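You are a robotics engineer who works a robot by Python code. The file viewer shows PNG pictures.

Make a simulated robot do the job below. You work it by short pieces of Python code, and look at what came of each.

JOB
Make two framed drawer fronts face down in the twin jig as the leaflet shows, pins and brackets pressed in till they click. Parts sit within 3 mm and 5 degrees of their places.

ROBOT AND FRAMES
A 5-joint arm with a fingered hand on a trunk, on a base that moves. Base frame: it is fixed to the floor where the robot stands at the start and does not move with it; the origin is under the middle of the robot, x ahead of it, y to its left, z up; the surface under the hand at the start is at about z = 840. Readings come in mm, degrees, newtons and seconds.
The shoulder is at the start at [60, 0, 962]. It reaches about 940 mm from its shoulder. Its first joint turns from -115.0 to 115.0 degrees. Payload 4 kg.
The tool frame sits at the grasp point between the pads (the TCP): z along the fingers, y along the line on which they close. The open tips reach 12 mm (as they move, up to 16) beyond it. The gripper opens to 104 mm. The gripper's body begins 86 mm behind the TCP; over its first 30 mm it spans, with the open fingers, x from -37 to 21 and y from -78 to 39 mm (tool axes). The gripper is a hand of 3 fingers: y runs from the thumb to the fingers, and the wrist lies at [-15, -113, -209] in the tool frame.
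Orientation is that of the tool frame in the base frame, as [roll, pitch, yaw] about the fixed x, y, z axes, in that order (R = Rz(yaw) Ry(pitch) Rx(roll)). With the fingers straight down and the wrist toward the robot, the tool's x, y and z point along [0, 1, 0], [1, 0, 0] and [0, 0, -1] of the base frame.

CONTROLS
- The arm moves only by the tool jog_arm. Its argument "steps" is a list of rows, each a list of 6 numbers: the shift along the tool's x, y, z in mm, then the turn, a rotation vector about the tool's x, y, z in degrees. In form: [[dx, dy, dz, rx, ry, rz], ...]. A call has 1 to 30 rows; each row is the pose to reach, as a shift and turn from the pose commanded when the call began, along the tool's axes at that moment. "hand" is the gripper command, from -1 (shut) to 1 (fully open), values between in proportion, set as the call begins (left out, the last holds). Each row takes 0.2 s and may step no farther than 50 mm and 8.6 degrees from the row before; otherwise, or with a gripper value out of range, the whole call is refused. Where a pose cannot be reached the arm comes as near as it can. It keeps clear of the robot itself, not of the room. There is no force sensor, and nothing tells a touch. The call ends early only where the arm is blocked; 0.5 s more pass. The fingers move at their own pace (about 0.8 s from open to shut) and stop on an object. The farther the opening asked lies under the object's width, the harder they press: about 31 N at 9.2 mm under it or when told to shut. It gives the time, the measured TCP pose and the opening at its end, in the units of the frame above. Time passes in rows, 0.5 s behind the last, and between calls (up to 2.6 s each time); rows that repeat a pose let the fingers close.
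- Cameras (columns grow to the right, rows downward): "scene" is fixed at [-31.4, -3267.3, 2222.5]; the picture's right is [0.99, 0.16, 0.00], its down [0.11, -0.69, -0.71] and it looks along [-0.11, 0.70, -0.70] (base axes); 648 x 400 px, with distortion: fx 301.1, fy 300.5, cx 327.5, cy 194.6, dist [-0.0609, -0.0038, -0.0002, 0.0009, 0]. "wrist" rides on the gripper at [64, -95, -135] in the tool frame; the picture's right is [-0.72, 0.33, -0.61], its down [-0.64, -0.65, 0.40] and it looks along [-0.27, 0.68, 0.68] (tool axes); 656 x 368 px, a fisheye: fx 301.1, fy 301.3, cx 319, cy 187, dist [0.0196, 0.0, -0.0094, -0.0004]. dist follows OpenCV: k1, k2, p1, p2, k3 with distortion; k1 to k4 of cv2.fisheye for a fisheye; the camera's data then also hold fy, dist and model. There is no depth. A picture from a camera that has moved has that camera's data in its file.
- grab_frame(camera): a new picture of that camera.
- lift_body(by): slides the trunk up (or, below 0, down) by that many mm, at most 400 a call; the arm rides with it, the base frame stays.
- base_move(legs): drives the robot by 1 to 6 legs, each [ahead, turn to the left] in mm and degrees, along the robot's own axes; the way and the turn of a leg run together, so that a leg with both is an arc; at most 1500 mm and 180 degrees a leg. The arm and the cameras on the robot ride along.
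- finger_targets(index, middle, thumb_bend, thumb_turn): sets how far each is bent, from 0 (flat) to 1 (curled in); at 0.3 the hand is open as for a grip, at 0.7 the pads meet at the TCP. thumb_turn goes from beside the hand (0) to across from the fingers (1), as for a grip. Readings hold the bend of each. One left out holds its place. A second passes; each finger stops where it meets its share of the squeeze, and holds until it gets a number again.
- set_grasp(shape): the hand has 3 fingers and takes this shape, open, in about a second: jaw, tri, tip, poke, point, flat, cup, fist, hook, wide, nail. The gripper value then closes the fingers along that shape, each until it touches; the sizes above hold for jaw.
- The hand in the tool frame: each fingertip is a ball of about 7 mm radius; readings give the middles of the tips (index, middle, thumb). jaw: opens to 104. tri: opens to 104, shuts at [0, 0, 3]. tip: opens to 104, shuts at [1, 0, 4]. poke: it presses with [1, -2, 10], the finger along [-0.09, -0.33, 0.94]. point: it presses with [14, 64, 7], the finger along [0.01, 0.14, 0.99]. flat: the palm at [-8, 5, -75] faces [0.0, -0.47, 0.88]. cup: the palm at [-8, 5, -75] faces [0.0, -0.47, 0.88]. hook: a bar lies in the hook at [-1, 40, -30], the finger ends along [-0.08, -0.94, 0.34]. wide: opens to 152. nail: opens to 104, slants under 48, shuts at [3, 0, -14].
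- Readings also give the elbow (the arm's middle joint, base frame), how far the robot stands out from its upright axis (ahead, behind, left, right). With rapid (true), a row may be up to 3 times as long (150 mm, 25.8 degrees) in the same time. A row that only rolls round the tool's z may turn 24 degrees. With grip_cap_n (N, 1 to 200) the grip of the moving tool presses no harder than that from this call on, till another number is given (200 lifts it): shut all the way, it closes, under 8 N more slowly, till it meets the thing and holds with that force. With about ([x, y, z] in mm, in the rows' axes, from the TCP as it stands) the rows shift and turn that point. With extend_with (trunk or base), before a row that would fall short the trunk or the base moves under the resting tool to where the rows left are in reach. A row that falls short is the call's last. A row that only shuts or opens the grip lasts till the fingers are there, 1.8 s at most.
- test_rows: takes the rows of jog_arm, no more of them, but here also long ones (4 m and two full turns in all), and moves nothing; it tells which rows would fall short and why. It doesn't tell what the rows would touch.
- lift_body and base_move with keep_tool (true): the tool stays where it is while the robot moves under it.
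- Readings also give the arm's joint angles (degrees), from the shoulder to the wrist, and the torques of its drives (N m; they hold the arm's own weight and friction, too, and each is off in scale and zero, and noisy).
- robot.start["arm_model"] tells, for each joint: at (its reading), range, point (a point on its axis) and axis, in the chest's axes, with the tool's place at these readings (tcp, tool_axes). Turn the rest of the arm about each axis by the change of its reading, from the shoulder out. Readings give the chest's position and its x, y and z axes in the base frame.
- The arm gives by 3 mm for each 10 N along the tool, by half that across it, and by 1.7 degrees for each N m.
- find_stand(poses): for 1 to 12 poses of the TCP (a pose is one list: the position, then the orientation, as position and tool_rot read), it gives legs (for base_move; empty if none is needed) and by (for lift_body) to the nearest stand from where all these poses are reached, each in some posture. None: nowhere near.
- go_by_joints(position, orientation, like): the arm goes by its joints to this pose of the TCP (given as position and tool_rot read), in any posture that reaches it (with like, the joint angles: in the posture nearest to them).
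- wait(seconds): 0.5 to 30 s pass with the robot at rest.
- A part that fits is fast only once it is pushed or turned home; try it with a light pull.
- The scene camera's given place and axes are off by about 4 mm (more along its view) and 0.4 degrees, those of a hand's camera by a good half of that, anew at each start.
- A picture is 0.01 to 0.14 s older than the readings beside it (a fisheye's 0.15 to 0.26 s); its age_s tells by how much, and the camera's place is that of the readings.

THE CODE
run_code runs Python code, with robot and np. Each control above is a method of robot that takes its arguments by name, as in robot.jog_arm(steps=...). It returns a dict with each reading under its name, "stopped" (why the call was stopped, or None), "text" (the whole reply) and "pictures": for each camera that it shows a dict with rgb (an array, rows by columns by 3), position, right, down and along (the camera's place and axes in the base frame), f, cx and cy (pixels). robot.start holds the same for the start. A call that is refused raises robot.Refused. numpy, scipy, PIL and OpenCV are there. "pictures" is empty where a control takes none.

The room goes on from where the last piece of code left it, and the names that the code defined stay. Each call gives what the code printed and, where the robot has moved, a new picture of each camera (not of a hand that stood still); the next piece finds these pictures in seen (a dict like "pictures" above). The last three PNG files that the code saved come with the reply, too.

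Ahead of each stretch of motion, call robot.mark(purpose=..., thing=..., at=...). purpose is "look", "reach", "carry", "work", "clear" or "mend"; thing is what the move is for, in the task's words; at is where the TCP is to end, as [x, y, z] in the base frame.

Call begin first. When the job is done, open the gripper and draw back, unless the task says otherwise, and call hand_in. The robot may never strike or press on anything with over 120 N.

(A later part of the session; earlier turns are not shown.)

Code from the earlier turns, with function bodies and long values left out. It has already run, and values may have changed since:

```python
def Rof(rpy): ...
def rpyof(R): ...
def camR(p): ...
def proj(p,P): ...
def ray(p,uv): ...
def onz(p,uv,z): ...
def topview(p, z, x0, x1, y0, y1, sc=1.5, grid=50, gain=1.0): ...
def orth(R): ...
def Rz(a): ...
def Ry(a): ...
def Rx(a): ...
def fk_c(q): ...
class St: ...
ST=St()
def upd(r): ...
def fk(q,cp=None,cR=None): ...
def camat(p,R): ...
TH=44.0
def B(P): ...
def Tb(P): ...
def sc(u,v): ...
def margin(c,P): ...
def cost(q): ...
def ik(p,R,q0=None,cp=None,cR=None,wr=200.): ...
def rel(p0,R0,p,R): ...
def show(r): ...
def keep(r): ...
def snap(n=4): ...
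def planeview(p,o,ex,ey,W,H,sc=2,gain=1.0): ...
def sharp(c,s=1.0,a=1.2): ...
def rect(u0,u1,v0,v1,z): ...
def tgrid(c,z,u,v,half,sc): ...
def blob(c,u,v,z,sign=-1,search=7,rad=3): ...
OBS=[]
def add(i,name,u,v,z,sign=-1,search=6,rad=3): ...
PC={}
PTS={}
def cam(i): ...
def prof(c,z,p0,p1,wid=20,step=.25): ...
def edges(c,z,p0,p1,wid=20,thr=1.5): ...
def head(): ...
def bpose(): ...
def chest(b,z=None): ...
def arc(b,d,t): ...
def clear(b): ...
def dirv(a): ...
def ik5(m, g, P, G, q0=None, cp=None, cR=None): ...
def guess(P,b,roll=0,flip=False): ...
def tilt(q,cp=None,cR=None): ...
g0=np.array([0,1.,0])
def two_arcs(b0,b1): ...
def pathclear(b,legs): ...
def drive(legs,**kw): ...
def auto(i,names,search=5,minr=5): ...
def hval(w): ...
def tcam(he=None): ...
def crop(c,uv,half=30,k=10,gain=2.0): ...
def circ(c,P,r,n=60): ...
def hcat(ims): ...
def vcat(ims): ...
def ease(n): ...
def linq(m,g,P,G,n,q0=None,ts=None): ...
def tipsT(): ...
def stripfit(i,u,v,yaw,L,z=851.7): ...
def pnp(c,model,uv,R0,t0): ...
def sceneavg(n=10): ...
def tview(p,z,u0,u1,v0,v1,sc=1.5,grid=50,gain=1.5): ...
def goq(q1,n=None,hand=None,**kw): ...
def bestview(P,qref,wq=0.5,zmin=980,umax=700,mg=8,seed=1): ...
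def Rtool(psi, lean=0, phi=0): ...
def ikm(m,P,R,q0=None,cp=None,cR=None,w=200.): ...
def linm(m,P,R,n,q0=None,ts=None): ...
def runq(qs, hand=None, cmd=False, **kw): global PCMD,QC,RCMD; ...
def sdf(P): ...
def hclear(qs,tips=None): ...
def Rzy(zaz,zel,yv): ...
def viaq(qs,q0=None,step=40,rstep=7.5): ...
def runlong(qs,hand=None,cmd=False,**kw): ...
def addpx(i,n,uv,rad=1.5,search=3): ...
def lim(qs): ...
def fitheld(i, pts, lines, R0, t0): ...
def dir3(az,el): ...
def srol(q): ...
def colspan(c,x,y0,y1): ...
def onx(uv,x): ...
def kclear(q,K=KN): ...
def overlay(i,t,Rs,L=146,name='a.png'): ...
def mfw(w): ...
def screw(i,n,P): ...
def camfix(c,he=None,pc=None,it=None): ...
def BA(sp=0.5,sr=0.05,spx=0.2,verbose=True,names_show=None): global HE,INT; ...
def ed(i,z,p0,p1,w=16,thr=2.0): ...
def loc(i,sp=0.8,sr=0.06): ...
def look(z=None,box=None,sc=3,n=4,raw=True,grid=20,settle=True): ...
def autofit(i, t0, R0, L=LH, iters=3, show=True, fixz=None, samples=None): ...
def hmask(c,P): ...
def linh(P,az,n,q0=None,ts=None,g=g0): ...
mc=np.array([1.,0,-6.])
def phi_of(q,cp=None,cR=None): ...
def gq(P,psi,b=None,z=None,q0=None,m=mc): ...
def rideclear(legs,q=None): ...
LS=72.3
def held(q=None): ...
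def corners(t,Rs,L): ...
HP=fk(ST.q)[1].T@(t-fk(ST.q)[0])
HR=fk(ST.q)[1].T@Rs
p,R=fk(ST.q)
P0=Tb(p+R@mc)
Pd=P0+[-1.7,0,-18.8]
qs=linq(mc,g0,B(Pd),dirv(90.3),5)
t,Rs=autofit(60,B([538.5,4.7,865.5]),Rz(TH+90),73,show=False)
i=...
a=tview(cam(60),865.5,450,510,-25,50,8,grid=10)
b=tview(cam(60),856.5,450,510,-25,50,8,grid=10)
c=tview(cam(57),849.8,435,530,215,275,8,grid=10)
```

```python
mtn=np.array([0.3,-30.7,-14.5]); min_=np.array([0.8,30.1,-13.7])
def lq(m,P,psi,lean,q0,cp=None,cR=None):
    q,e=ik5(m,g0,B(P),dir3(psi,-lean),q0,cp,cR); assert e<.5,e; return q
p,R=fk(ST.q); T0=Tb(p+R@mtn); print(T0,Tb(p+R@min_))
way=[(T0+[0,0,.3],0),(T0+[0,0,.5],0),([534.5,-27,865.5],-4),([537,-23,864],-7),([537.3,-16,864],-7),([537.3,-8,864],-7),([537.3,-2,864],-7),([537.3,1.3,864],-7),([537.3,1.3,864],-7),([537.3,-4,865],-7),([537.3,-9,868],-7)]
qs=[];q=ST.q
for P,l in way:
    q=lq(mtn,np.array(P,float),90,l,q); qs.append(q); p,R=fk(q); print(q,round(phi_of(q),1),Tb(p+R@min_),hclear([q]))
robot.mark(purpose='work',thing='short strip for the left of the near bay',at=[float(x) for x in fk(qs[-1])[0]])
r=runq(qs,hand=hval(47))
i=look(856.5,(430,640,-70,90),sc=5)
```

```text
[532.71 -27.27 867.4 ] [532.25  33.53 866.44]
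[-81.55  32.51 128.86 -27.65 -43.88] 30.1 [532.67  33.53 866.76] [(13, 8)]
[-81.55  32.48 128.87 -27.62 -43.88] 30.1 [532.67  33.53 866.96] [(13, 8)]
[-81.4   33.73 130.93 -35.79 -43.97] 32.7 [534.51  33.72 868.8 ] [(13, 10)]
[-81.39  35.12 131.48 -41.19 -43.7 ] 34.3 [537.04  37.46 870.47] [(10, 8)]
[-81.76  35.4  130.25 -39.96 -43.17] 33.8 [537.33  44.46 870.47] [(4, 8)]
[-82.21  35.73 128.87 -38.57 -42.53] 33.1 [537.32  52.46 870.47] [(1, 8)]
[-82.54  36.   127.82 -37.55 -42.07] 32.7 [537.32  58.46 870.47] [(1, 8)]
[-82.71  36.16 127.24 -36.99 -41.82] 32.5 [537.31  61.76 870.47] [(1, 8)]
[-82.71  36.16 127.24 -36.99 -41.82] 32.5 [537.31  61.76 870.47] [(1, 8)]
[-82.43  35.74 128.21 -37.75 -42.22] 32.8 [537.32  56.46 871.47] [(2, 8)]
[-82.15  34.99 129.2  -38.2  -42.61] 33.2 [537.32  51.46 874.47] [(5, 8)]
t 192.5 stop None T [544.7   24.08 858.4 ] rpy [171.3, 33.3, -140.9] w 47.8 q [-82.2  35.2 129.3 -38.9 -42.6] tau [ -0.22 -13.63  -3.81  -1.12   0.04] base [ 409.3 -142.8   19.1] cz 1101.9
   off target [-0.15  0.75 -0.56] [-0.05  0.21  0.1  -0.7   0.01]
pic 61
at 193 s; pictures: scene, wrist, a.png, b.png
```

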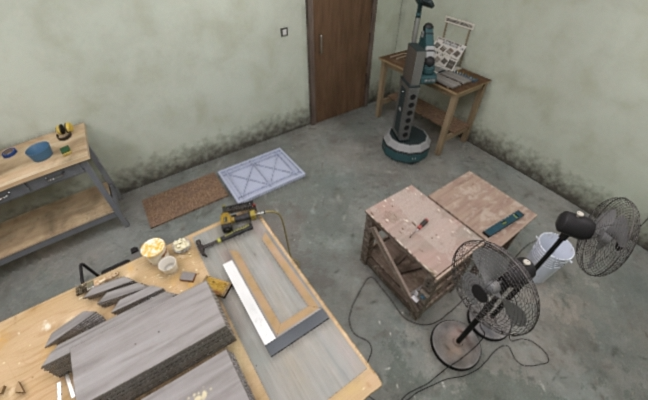

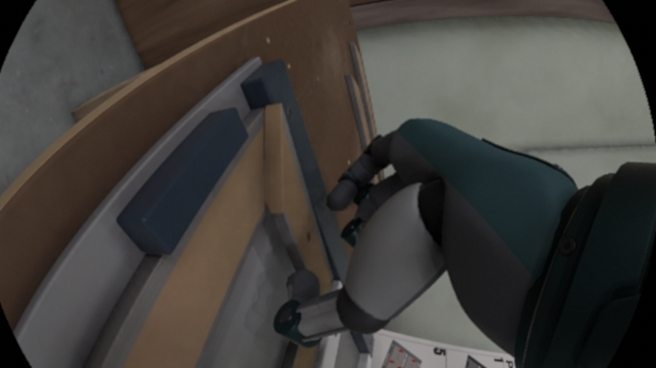

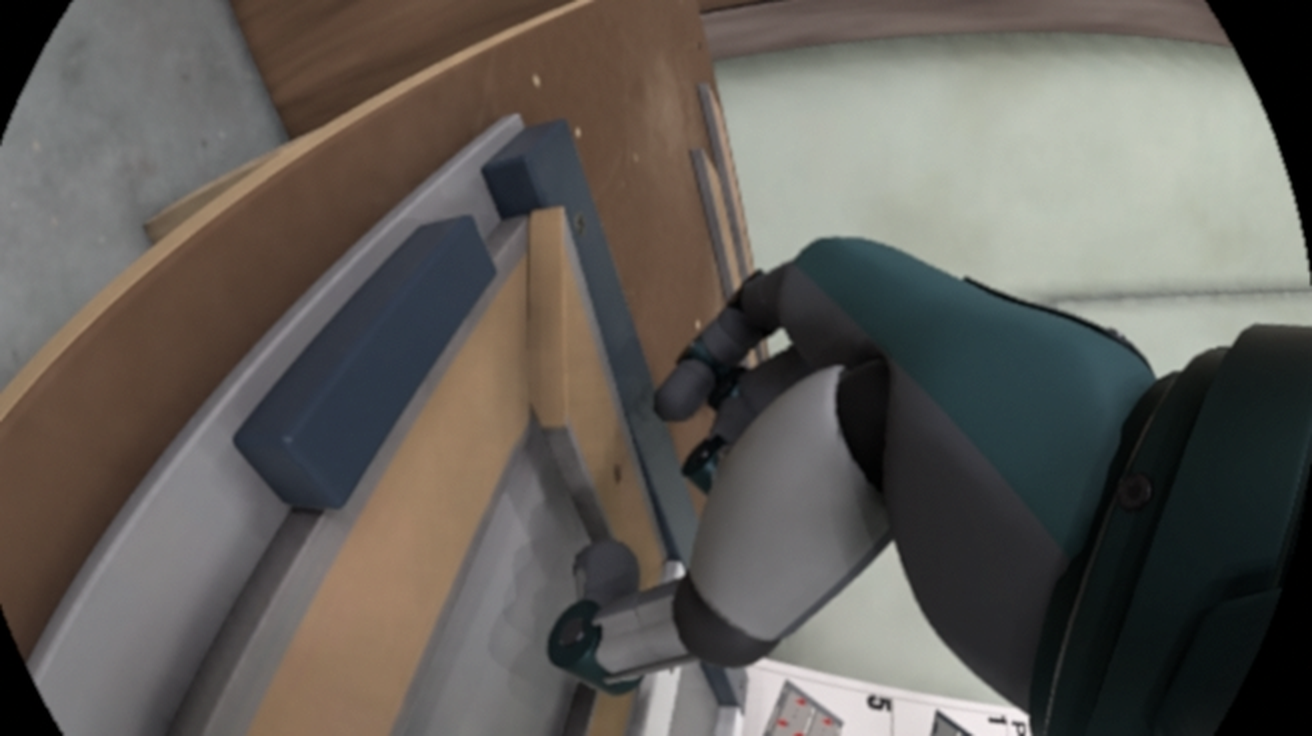

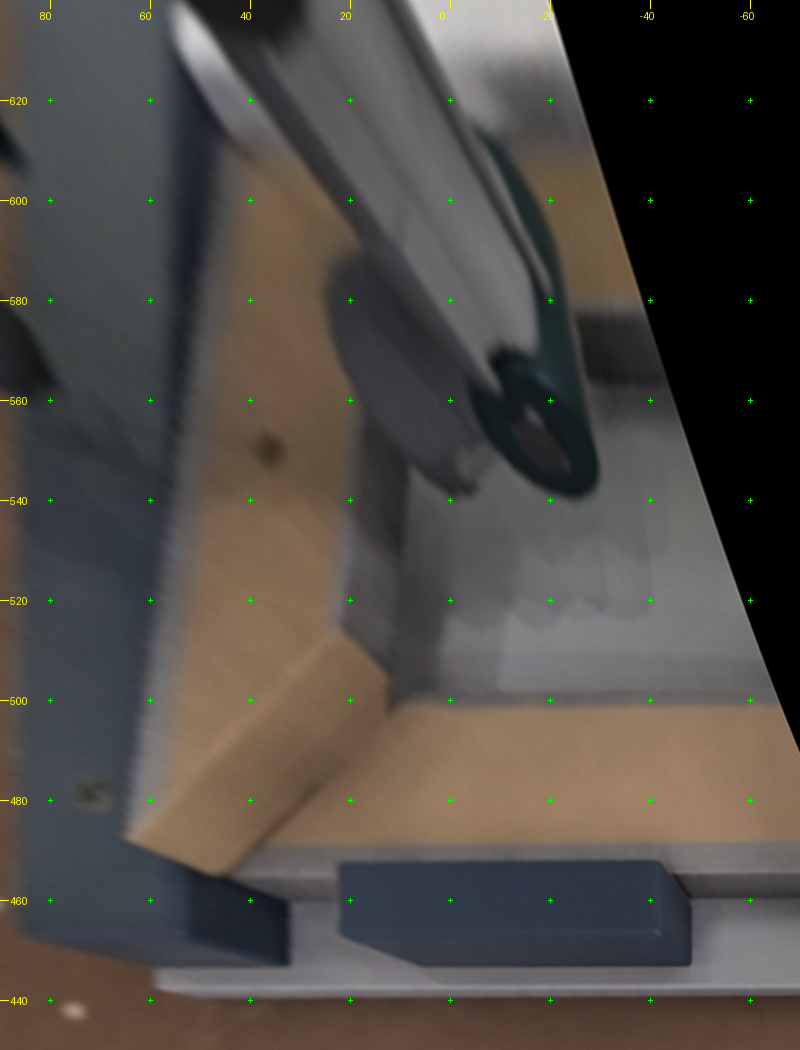

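```python
screw(61,'sc1',PTS['sc1']); auto(61,['sp2','sp3','sp9']); loc(61)
R0=Rz(TH+90)@Rx(3.5)
print(corners(B([538.3,25,861]),R0,73))
t,Rs=autofit(61,B([538.3,25,861]),R0,73)
print(corners(t,Rs,73))
a=tview(cam(61),865,450,520,-5,60,8,grid=10); b=tview(cam(61),856.5,450,520,-5,70,8,grid=10)
hcat([a,b]).save('b.png')
crop(cam(61),(275,160),70,7)[0].save('c.png')
```

```text
61 sc1 [-5.6  -8.51] 9.8 | sp2 [0.72 4.23] 15.4 | sp3 [0.38 3.96] 16.3 | sp9 weak 2.6153564

loc [ 1.39 -1.32 -0.45 -0.05 -0.05  0.03] res 10.47 3
[[464.89  43.   856.47]
 [500.82   7.   854.28]
 [574.68   7.   849.76]
 [610.61  43.   847.56]]
fit [539.63  25.69 861.63] normal 89.7 roll -2.6 pitch 2.9 n 34 hole True rms 0.34
[[466.36  43.82 855.59]
 [502.12   7.59 855.36]
 [576.02   7.02 851.57]
 [612.17  42.71 848.11]]
at 193 s; pictures: a.png, b.png, c.png
```

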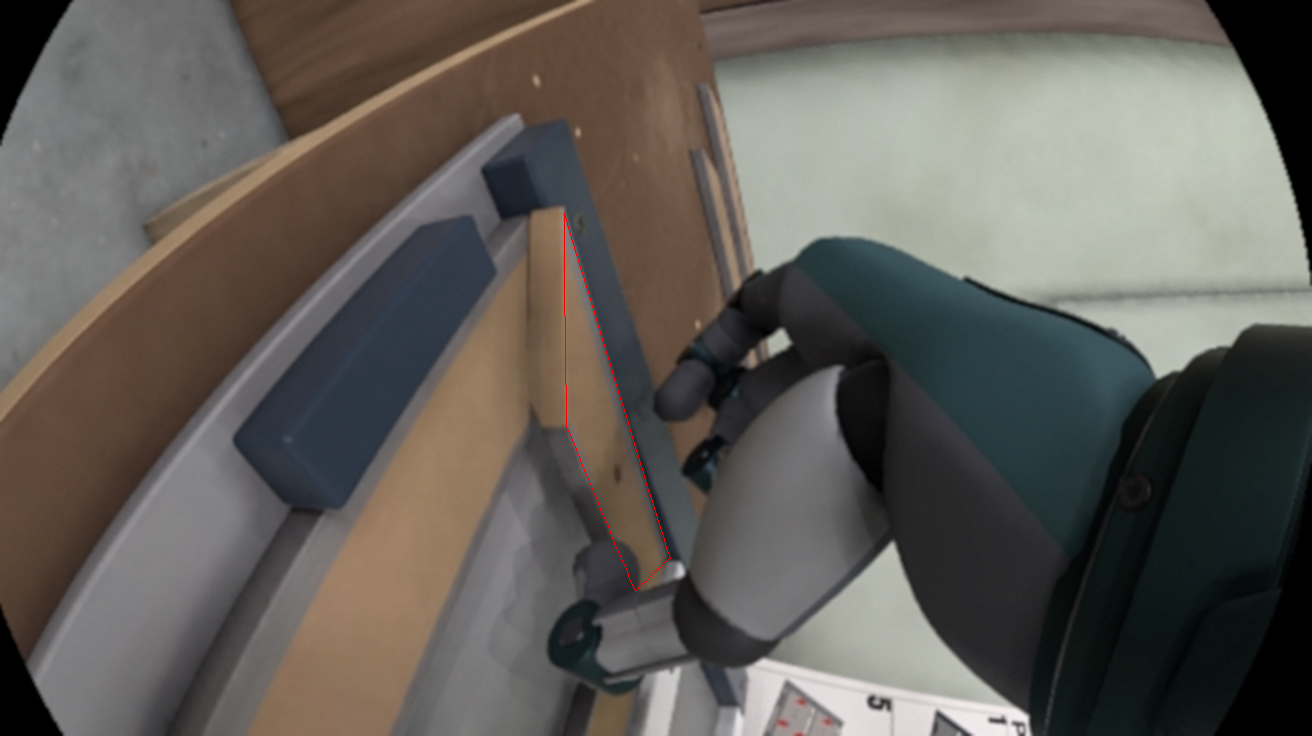

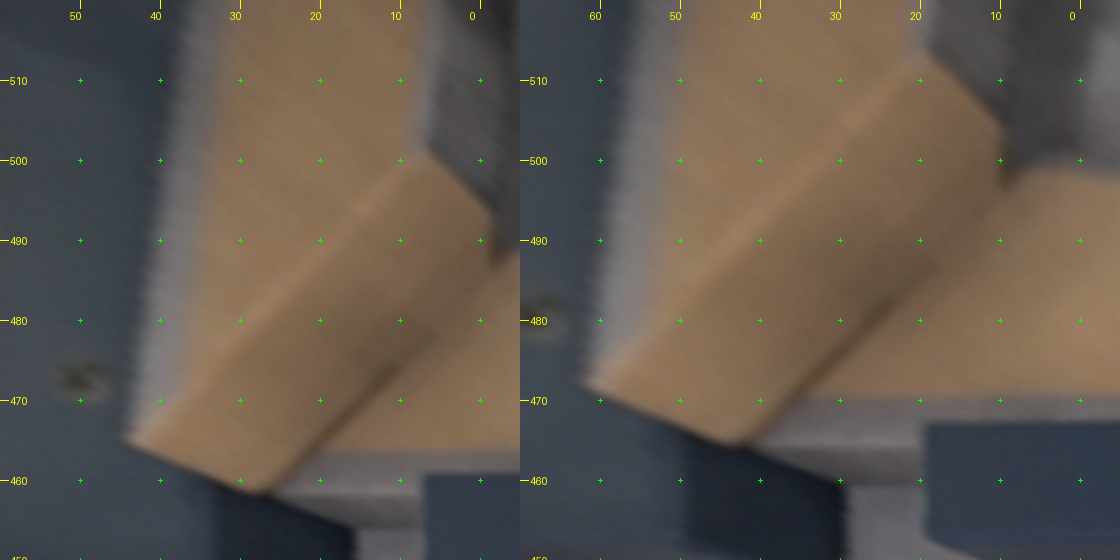

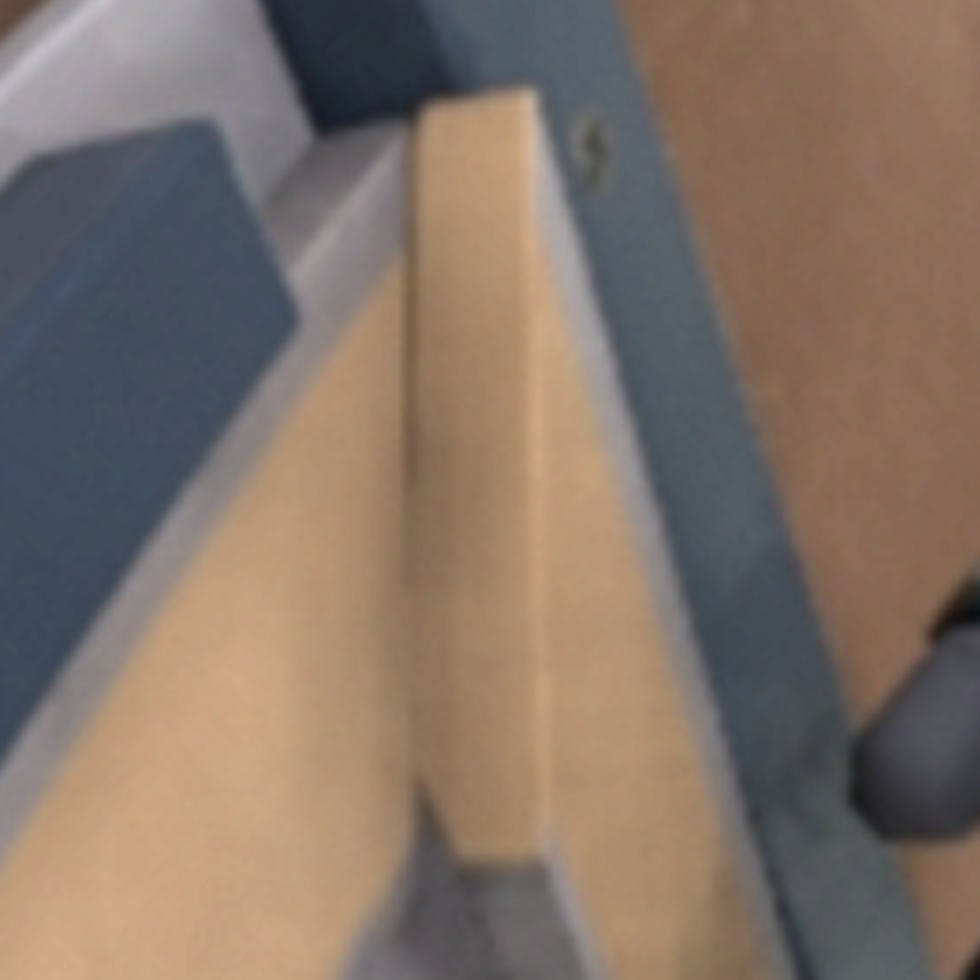

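```python
OBS[:]=[o for o in OBS if not(o[0]==61 and o[1]=='sc1')]; PC.pop(61,None)
way=[[522,-9,868],[500,-8,868],[483,3,867.5],[475.5,16,866.5],[479,19.3,866.2],[481.3,19.7,866],[482.8,19.7,865.8],[482.8,19.7,865.8],[479,17,867],[476,14,872]]
qs=[];q=ST.q
for P in way:
    q=lq(mtn,np.array(P,float),90,-7,q); qs.append(q)
print(hclear(qs))
robot.mark(purpose='mend',thing='short strip for the left of the near bay',at=[float(x) for x in fk(qs[-1])[0]])
r=runq(qs)
i=look(856.5,(430,640,-70,90),sc=5)
```

```text
[(5, 8), (5, 8), (5, 8), (3, 10), (5, 8), (5, 8), (4, 8), (4, 8), (5, 8), (7, 10)]
t 195.4 stop None T [483.28  46.55 863.3 ] rpy [172.3, 24.9, -139.5] w 47.8 q [-88.7  32.2 129.4 -31.5 -33.3] tau [ -0.47 -12.89  -4.53  -0.9    0.08] base [ 409.3 -142.8   19.1] cz 1101.9
   off target [1.14 0.65 1.02] [ 0.1  -0.11 -0.17  0.29  0.19]
pic 62
at 196 s; pictures: scene, wrist, a.png, b.png
```

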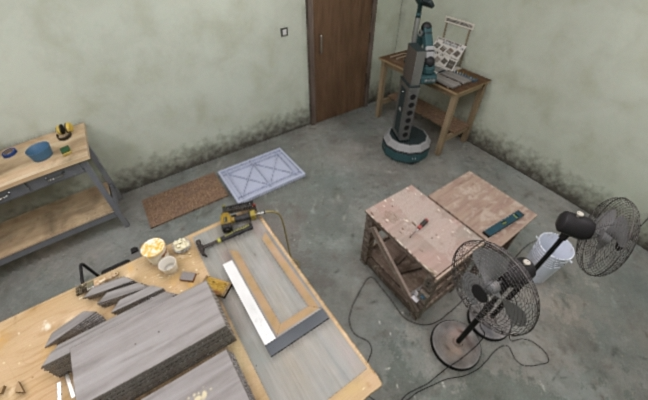

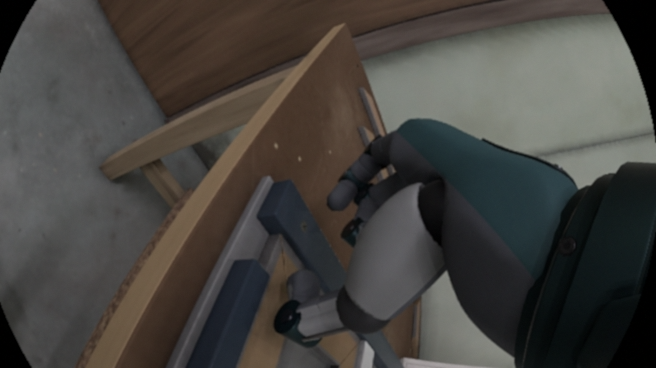

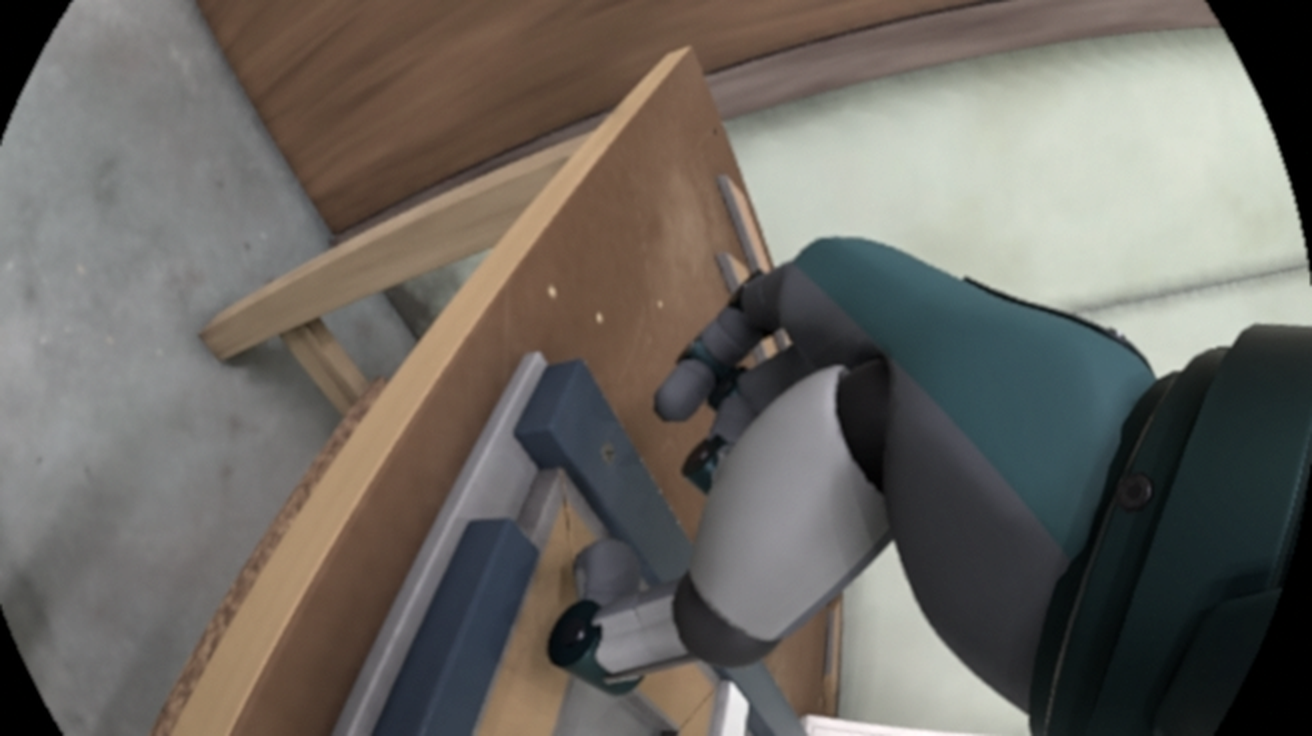

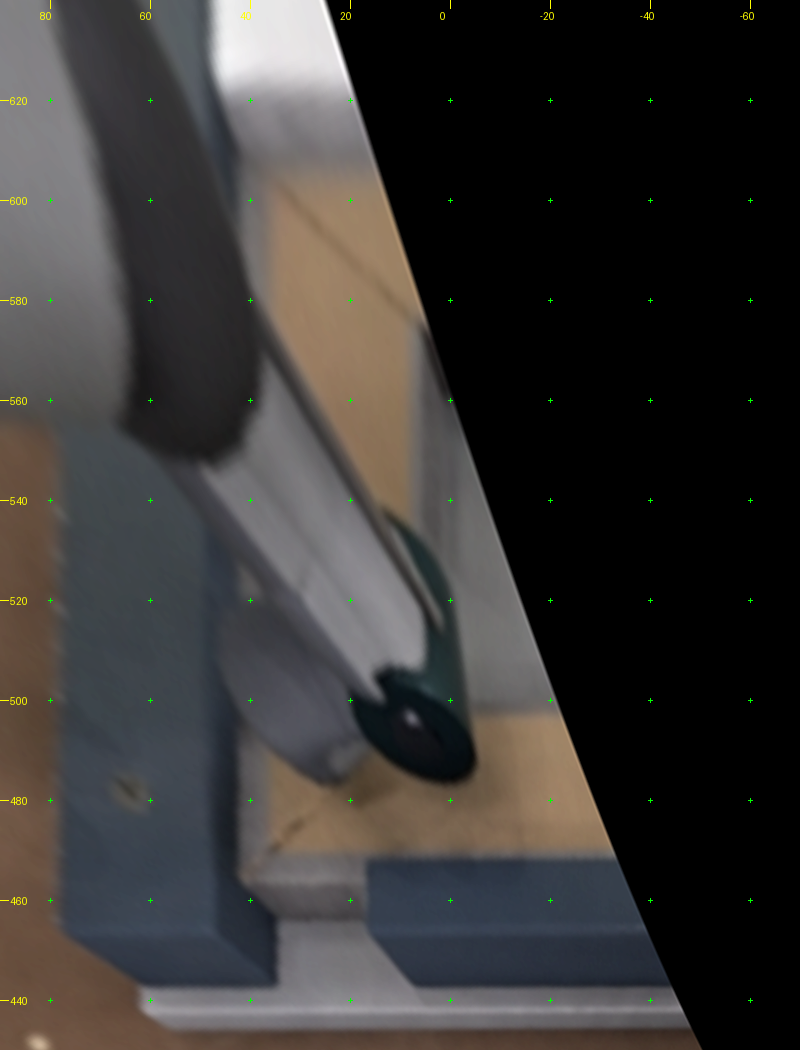

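```python
qh=gq([715,205,900],90,q0=np.array([-79,70,50,10,-47.]))[0]
q1=lq(mtn,np.array([490,24,892.]),90,-5,ST.q)
qs=viaq([q1,qh],step=40); print(hclear(qs))
robot.mark(purpose='reach',thing='short strip for the right of the near bay',at=[float(x) for x in B([738,237,838])])
r=runq(qs)
i=look(849.8,(620,860,150,440),sc=3,settle=False)
legs=[[0,98],[-50,0]]
print(pathclear(bpose(),legs))
r=drive(legs,keep_tool=True); print(r['text'][:300])
```

```text
[(24, 8), (38, 10), (56, 10), (72, 10), (87, 10), (100, 10), (105, 8), (92, 8), (70, 8), (57, 8)]
t 198.3 stop None T [719.1  206.26 896.1 ] rpy [-179.7, 33.5, -135.7] w 47.8 q [-79.   58.7  65.1   8.1 -47.8] tau [ -1.03 -20.82  -7.5   -0.98   0.03] base [ 409.3 -142.8   19.1] cz 1101.9
   off target [-0.17  0.78  1.31] [-0.05  0.03 -0.37  0.48 -0.09]
pic 63
(np.float64(25.047194153134967), array([ 178.76, -434.  ,   72.84]))
t 202.4 stop None T [720.98 204.17 895.  ] rpy [-179.7, 33.7, -136.3] w 47.8 q [-56.3  55.   72.6   4.2 -48.2] tau [ -0.51 -19.79  -7.56  -0.91   0.05] base [ 404.3 -141.8   40.6] cz 1101.9
planned [ 178.76 -434.     72.84] got [ 193.59 -386.15   -3.31] clear 25.047194153134967
clock: 202.4
position: [376.8, 647.7, 895.0]
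tool_rot: [-179.7, 33.7, -136.3]
gripper_width: 47.8
shape: nail
bend: [0.6, 0.93, 0.39, 1.0]
fingertips: [[1.0, 31.6, -12.7], [-9.6, -3.8, -46.8], [0.2, -30.8, -14.9]]
joint angles: [-56.3, 55.0, 0.0, 72.6, 0.0, 4.2, -48.2]
joint torques: [-0.51, -19.79,
at 202 s; pictures: scene, wrist, a.png, b.png
```

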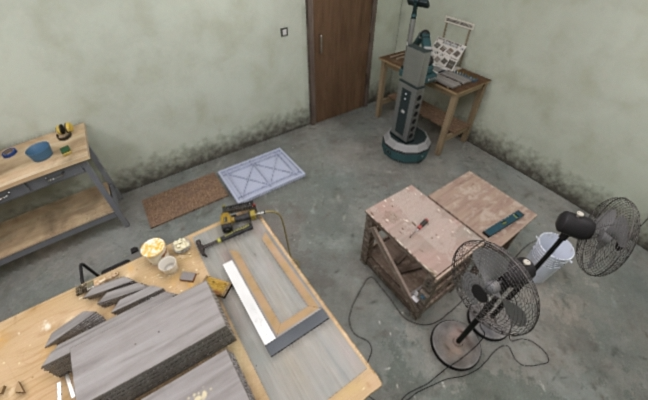

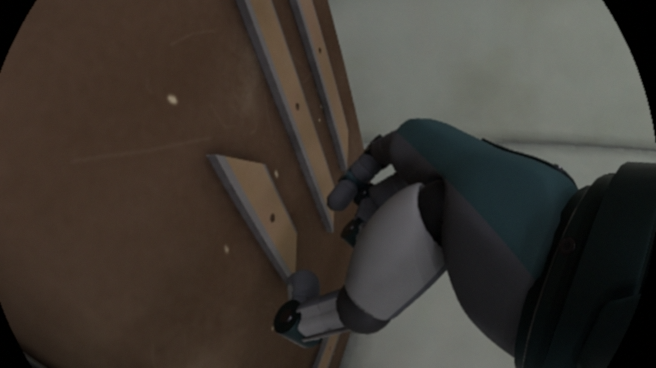

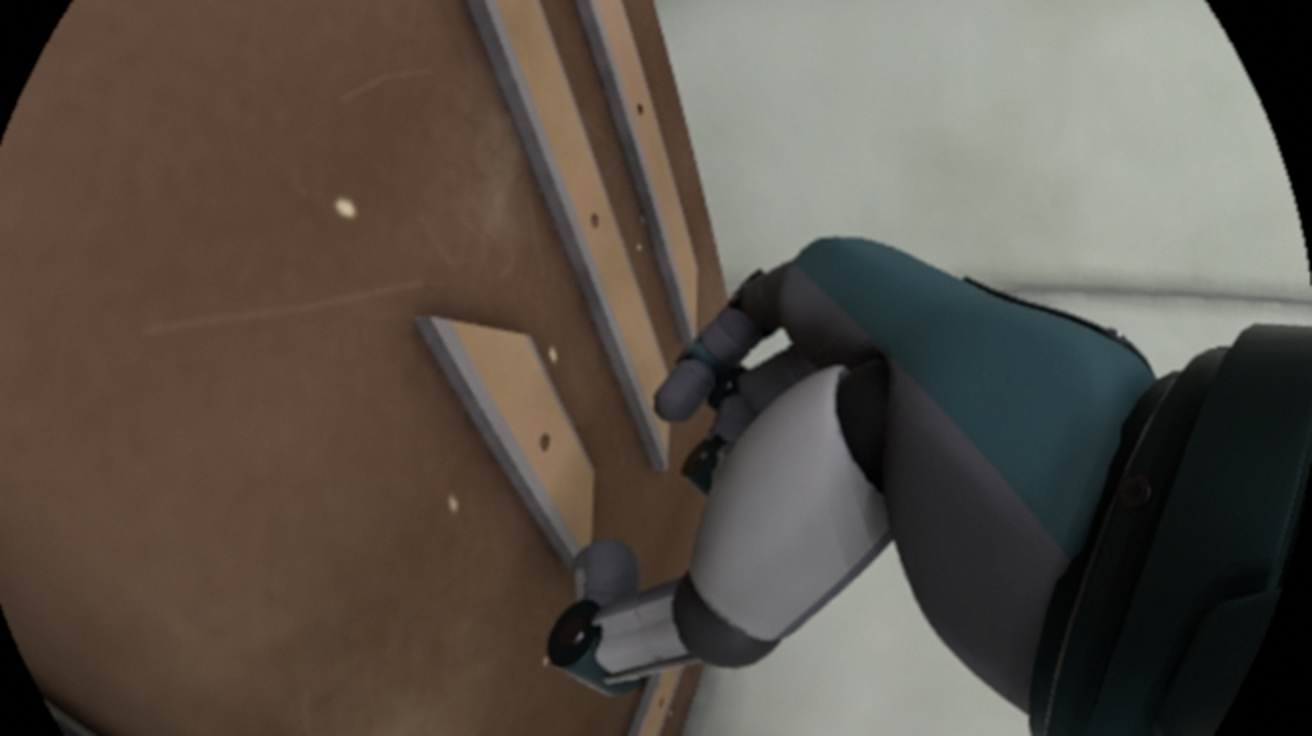

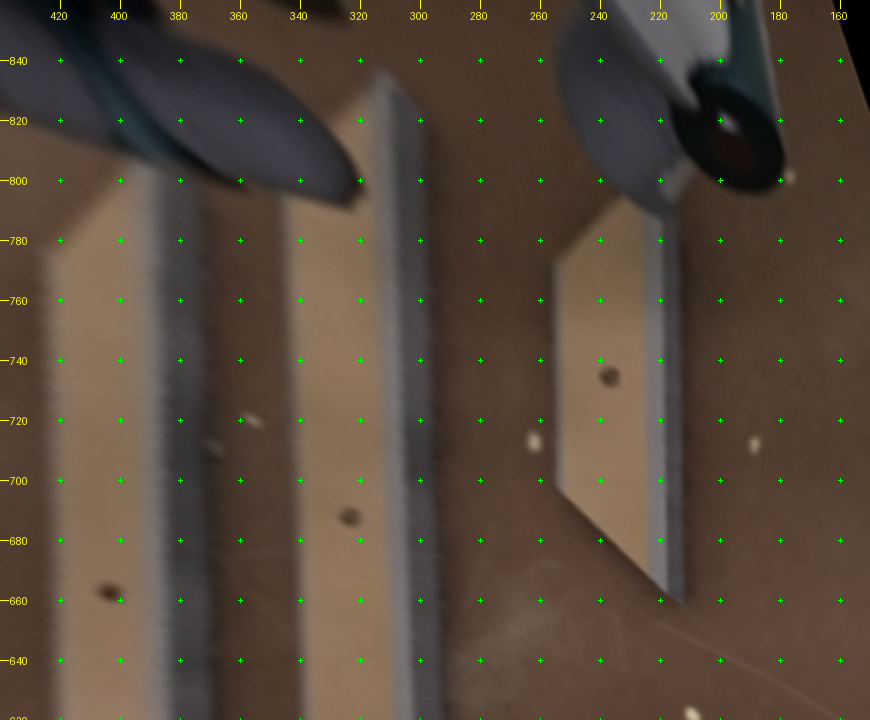

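```python
print(r['text'][-500:])
r=drive([[0,74]],keep_tool=True); print(r['text'][-300:])
```

```text
0]
fingertips: [[1.0, 31.6, -12.7], [-9.6, -3.8, -46.8], [0.2, -30.8, -14.9]]
joint angles: [-56.3, 55.0, 0.0, 72.6, 0.0, 4.2, -48.2]
joint torques: [-0.51, -19.79, -0.44, -7.56, 0.12, -0.91, 0.05]
elbow: [415.6, 194.4, 1266.9]
trunk travel left (down, up): [-615.0, 375.0]
robot x, y, heading: [404.3, -141.8, 40.6]
stands out: [498.0, 286.0, 687.0, 326.0]
chest position: [407.5, -143.3, 1101.9]
chest axes: [[0.7582, 0.652, 0.0], [-0.652, 0.7582, -0.0002], [-0.0001, 0.0002, 1.0]]
cut short: leg 1
t 206.0 stop None T [721.05 203.96 894.9 ] rpy [-179.3, 34.2, -136.7] w 47.8 q [-38.8  53.   76.6   2.3 -48.8] tau [ -0.74 -19.64  -7.12  -1.01   0.08] base [ 405.6 -141.7   57.3] cz 1101.9
planned [ 193.59 -386.15   70.69] got [ 193.52 -386.23   13.26] clear 35.41357584877392
w: [409.5, 198.6, 1275.5]
trunk travel left (down, up): [-615.0, 375.0]
robot x, y, heading: [405.6, -141.7, 57.3]
stands out: [665.0, 286.0, 528.0, 326.0]
chest position: [407.5, -143.4, 1101.9]
chest axes: [[0.5409, 0.8411, 0.0], [-0.8411, 0.5409, -0.0002], [-0.0002, 0.0002, 1.0]]
cut short: leg 1
at 206 s; pictures: scene, wrist
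```

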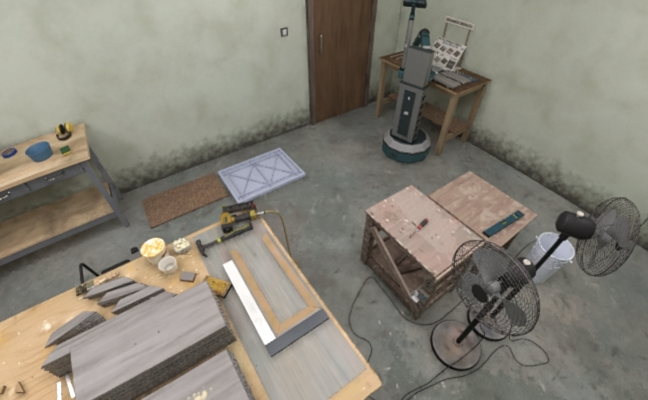

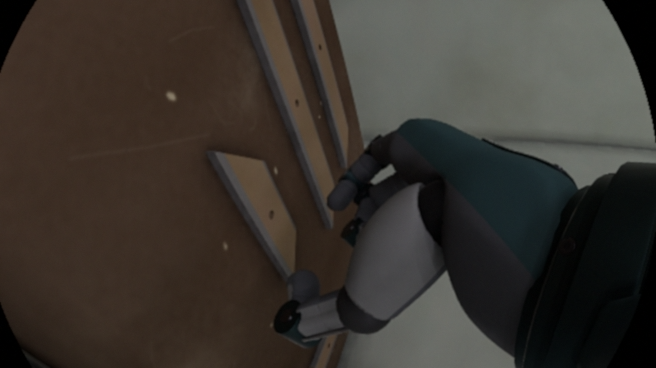

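```python
for k in range(4):
    h=bpose()[2]
    if h>62: break
    r=drive([[0 if h<40 else -22,min(72-h,22)]],keep_tool=True); print(r['text'][-20:])
i=look(849.8,(620,860,150,440),sc=3,settle=False)
for nm,P in(('S2',[734.7,237.1,842]),):
    print(gq(P,90,q0=ST.q))
```

```text
t 208.8 stop None T [722.06 202.84 897.1 ] rpy [-179.0, 34.5, -136.9] w 47.8 q [-25.   51.9  78.8   1.2 -49.3] tau [ -0.51 -19.5   -7.07  -0.97   0.03] base [ 409.7 -143.4   70.1] cz 1101.9
planned [ 193.52 -386.23   35.26] got [ 193.59 -386.3    26.17] clear 35.483041685819785
0]]
cut short: leg 1
t 211.3 stop None T [720.34 204.23 896.3 ] rpy [-178.7, 34.6, -137.2] w 47.8 q [-13.3  51.4  79.9   0.6 -49.7] tau [ -0.46 -19.84  -7.12  -0.95   0.06] base [ 408.2 -139.7   81.2] cz 1101.9
planned [ 193.59 -386.3    48.17] got [ 193.52 -386.37   37.17] clear 35.41110770578592
0]]
cut short: leg 1
t 214.0 stop None T [721.19 203.96 895.8 ] rpy [-178.5, 34.7, -137.7] w 47.8 q [ -1.6  51.2  80.2   0.5 -50.2] tau [ -0.52 -19.07  -7.37  -0.85   0.11] base [ 407.1 -144.8   92. ] cz 1101.9
planned [ 193.52 -386.37   59.17] got [ 193.59 -386.3    47.99] clear 35.48057354283185
0]]
cut short: leg 1
t 216.6 stop None T [721.41 203.47 895.8 ] rpy [-177.9, 35.1, -137.9] w 47.8 q [ 11.2  53.2  76.2   2.7 -50.7] tau [ -0.51 -20.48  -7.08  -1.     0.03] base [ 408.  -156.6  104.1] cz 1100.7
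planned [ 182.33 -405.04   69.99] got [ 186.83 -396.17   59.88] clear 35.41110770578592
0]]
cut short: leg 1
pic 64
(array([ 10.36,  64.69,  66.22,  -3.21, -54.37]), np.float64(4.547473508864641e-13), np.float64(40.02471833068255))
at 217 s; pictures: scene, wrist, a.png, b.png
```

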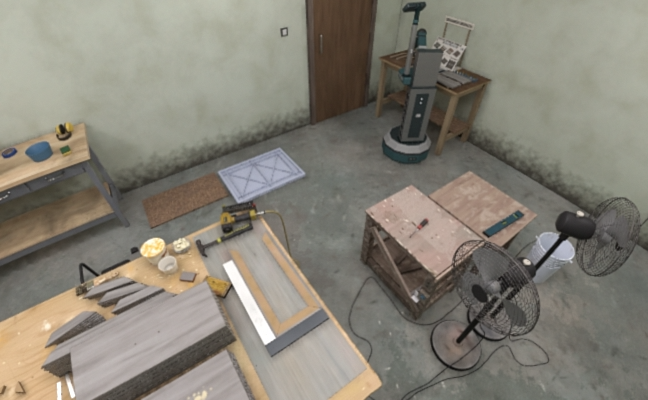

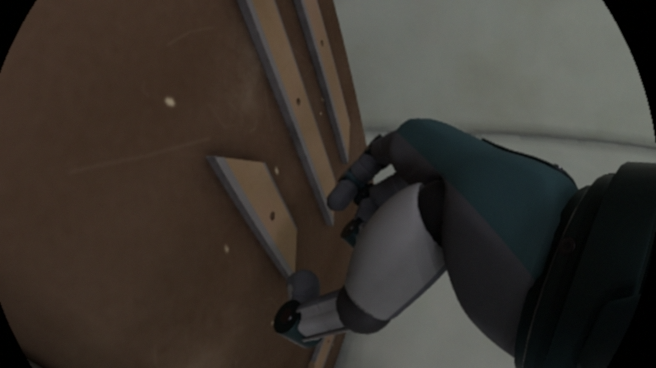

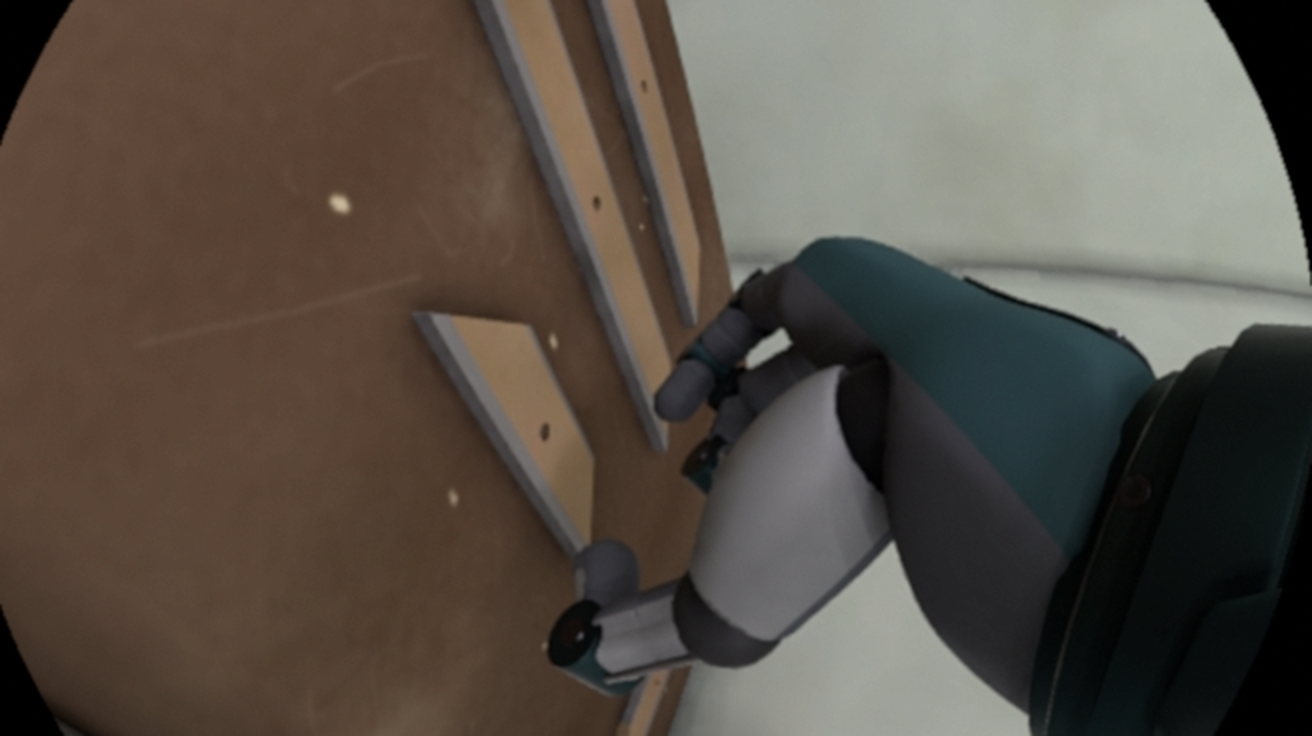

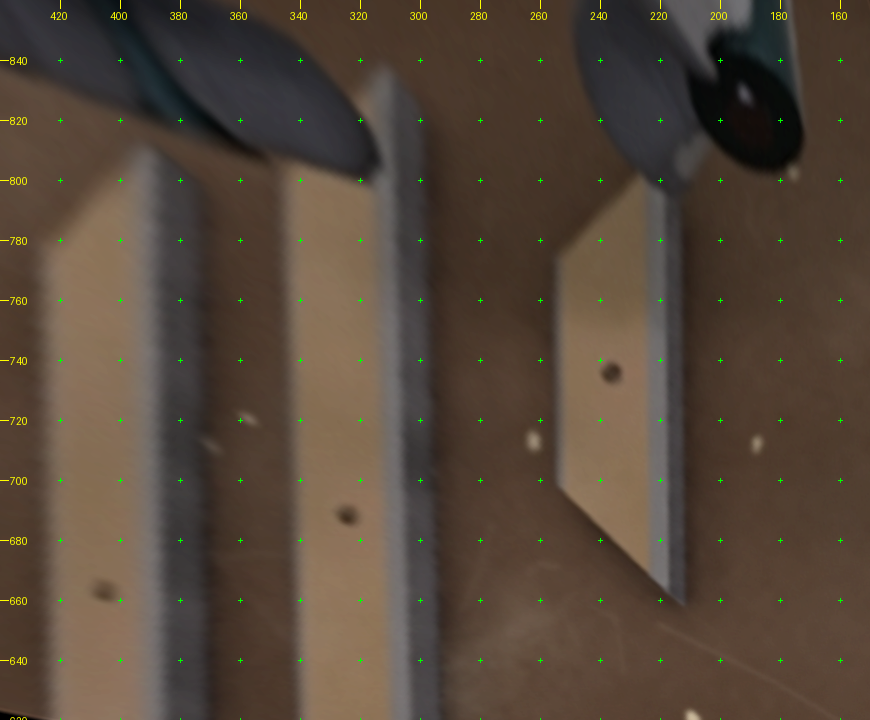

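```python
LS=73
t,Rs=autofit(64,PTS['S2'].copy(),Rz(TH-90),LS,fixz=849.8,show=False)
P=Tb(t); P[2]=840.8
qa=gq(P+[-4,-3,30],89,q0=ST.q)[0]; qb=gq(P+[0.5,0,15],89,q0=ST.q)[0]
print(hclear([gq(P+[0,0,2],89,q0=ST.q)[0]]),kclear(gq(P+[0,0,2],89,q0=ST.q)[0]))
r=runq(viaq([qa,qb],step=30))
i=look(849.8,(640,830,180,300),sc=5)
print(tipsT())
t,Rs=autofit(i,t,Rs,LS,fixz=849.8)
```

```text
fit [735.51 235.95 849.8 ] normal -89.5 roll -0.0 pitch -0.0 n 43 hole True rms 0.22
[(-1, 8)] [ 35.  50.  41.  57.  90. 114. -16.  -4.  -9.  -5.   5.  13.  24.  41.  51.   2.]
t 217.9 stop None T [740.42 236.97 851.6 ] rpy [-179.9, 38.6, -137.0] w 47.8 q [ 10.5  63.3  66.1  -0.7 -53. ] tau [ -0.69 -21.02  -7.27  -1.06   0.08] base [ 408.  -156.6  104.1] cz 1100.7
   off target [-0.67 -0.57 -1.18] [-0.04  0.06  0.08 -0.    0.05]
pic 65
[[731.48 266.88 859.13]
 [717.9  231.75 892.45]
 [729.64 204.5  861.43]]
fit [737.27 239.52 849.94] normal -89.1 roll -0.1 pitch -0.0 n 34 hole True rms 0.29
at 218 s; pictures: scene, wrist, b.png, a.png
```

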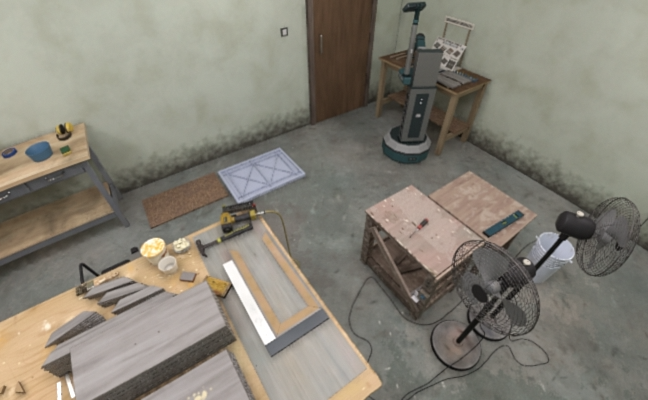

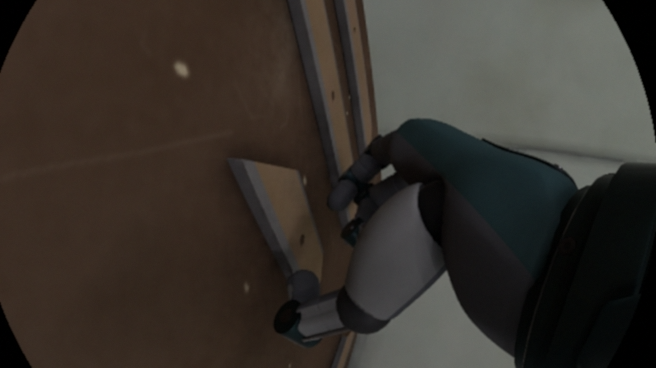

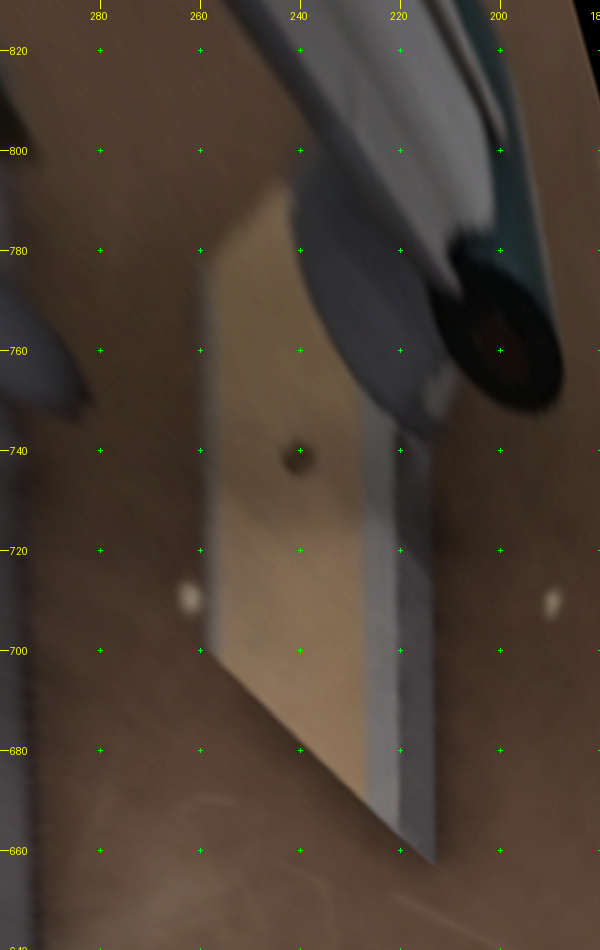

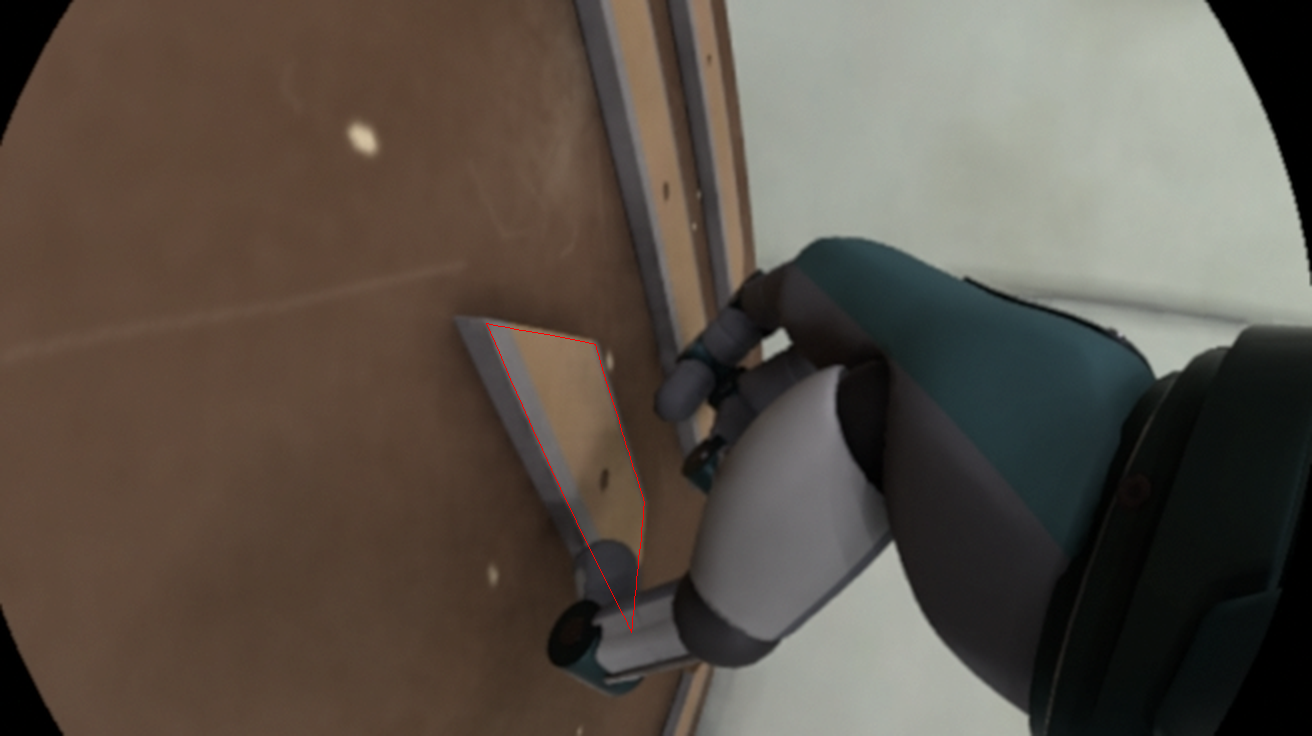

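```python
for i in (63,64,65):
    auto(i,['sp5','sp6','sp7','sp10'],search=8); loc(i)
    t,Rs=autofit(i,PTS['S2'].copy(),Rz(TH-89.5),LS,fixz=849.8,show=False)
    t,Rs=autofit(i,PTS['S2'].copy(),Rz(TH-89.5),LS,fixz=850.8,show=False)
    print(Tb(PC[i][:3]),Tb(cam(i)['position']))
p,R=fk(ST.q); print(Tb(p),Tb(ST.p),Tb(p+R@mc))
```

```text
sp5 [ 0.17 -0.27] 26.6 | sp6 [-0.63 -0.58] 17.9 | sp7 [-0.6  -0.16] 15.5 | sp10 [-2.32 -4.01] 13.3 | 
loc [ 0.01 -0.37  0.72  0.03 -0.04  0.06] res 3.08 4
fit [734.71 237.15 849.75] normal -89.3 roll 0.0 pitch 0.0 n 44 hole True rms 0.26
fit [733.67 236.26 850.69] normal -89.3 roll 0.2 pitch 0.0 n 44 hole True rms 0.29
[-0.25 -0.28  0.72] [590.34 112.43 976.12]
sp5 [-0.42 -0.87] 26.4 | sp6 [ 0.27 -0.82] 16.7 | sp7 [ 0.29 -1.44] 15.2 | sp10 [-0.41 -5.76] 11.0 | 
loc [-0.41  1.82 -1.11  0.04 -0.03  0.19] res 3.26 4
fit [735.06 237.17 849.77] normal -89.3 roll 0.0 pitch 0.0 n 44 hole True rms 0.22
fit [733.91 236.27 850.72] normal -89.4 roll 0.1 pitch 0.0 n 44 hole True rms 0.30
[ 0.97  1.59 -1.11] [584.11 120.99 973.97]
sp5 [-0.76  1.89] 27.6 | sp6 [2.25 3.7 ] 14.0 | sp7 [2.16 1.1 ] 13.1 | 
loc [ 0.77  1.16 -2.34 -0.   -0.02  0.  ] res 0.1 3
fit [734.61 236.99 849.66] normal -89.6 roll 0.1 pitch 0.0 n 36 hole True rms 0.36
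fit [733.97 236.54 850.  ] normal -89.6 roll 0.2 pitch 0.0 n 36 hole True rms 0.39
[ 1.35  0.3  -2.34] [603.48 145.68 918.2 ]
[739.62 235.12 849.86] [740.28 237.11 851.4 ] [735.1  235.2  853.93]
at 218 s; pictures: none, as the robot has not moved
```

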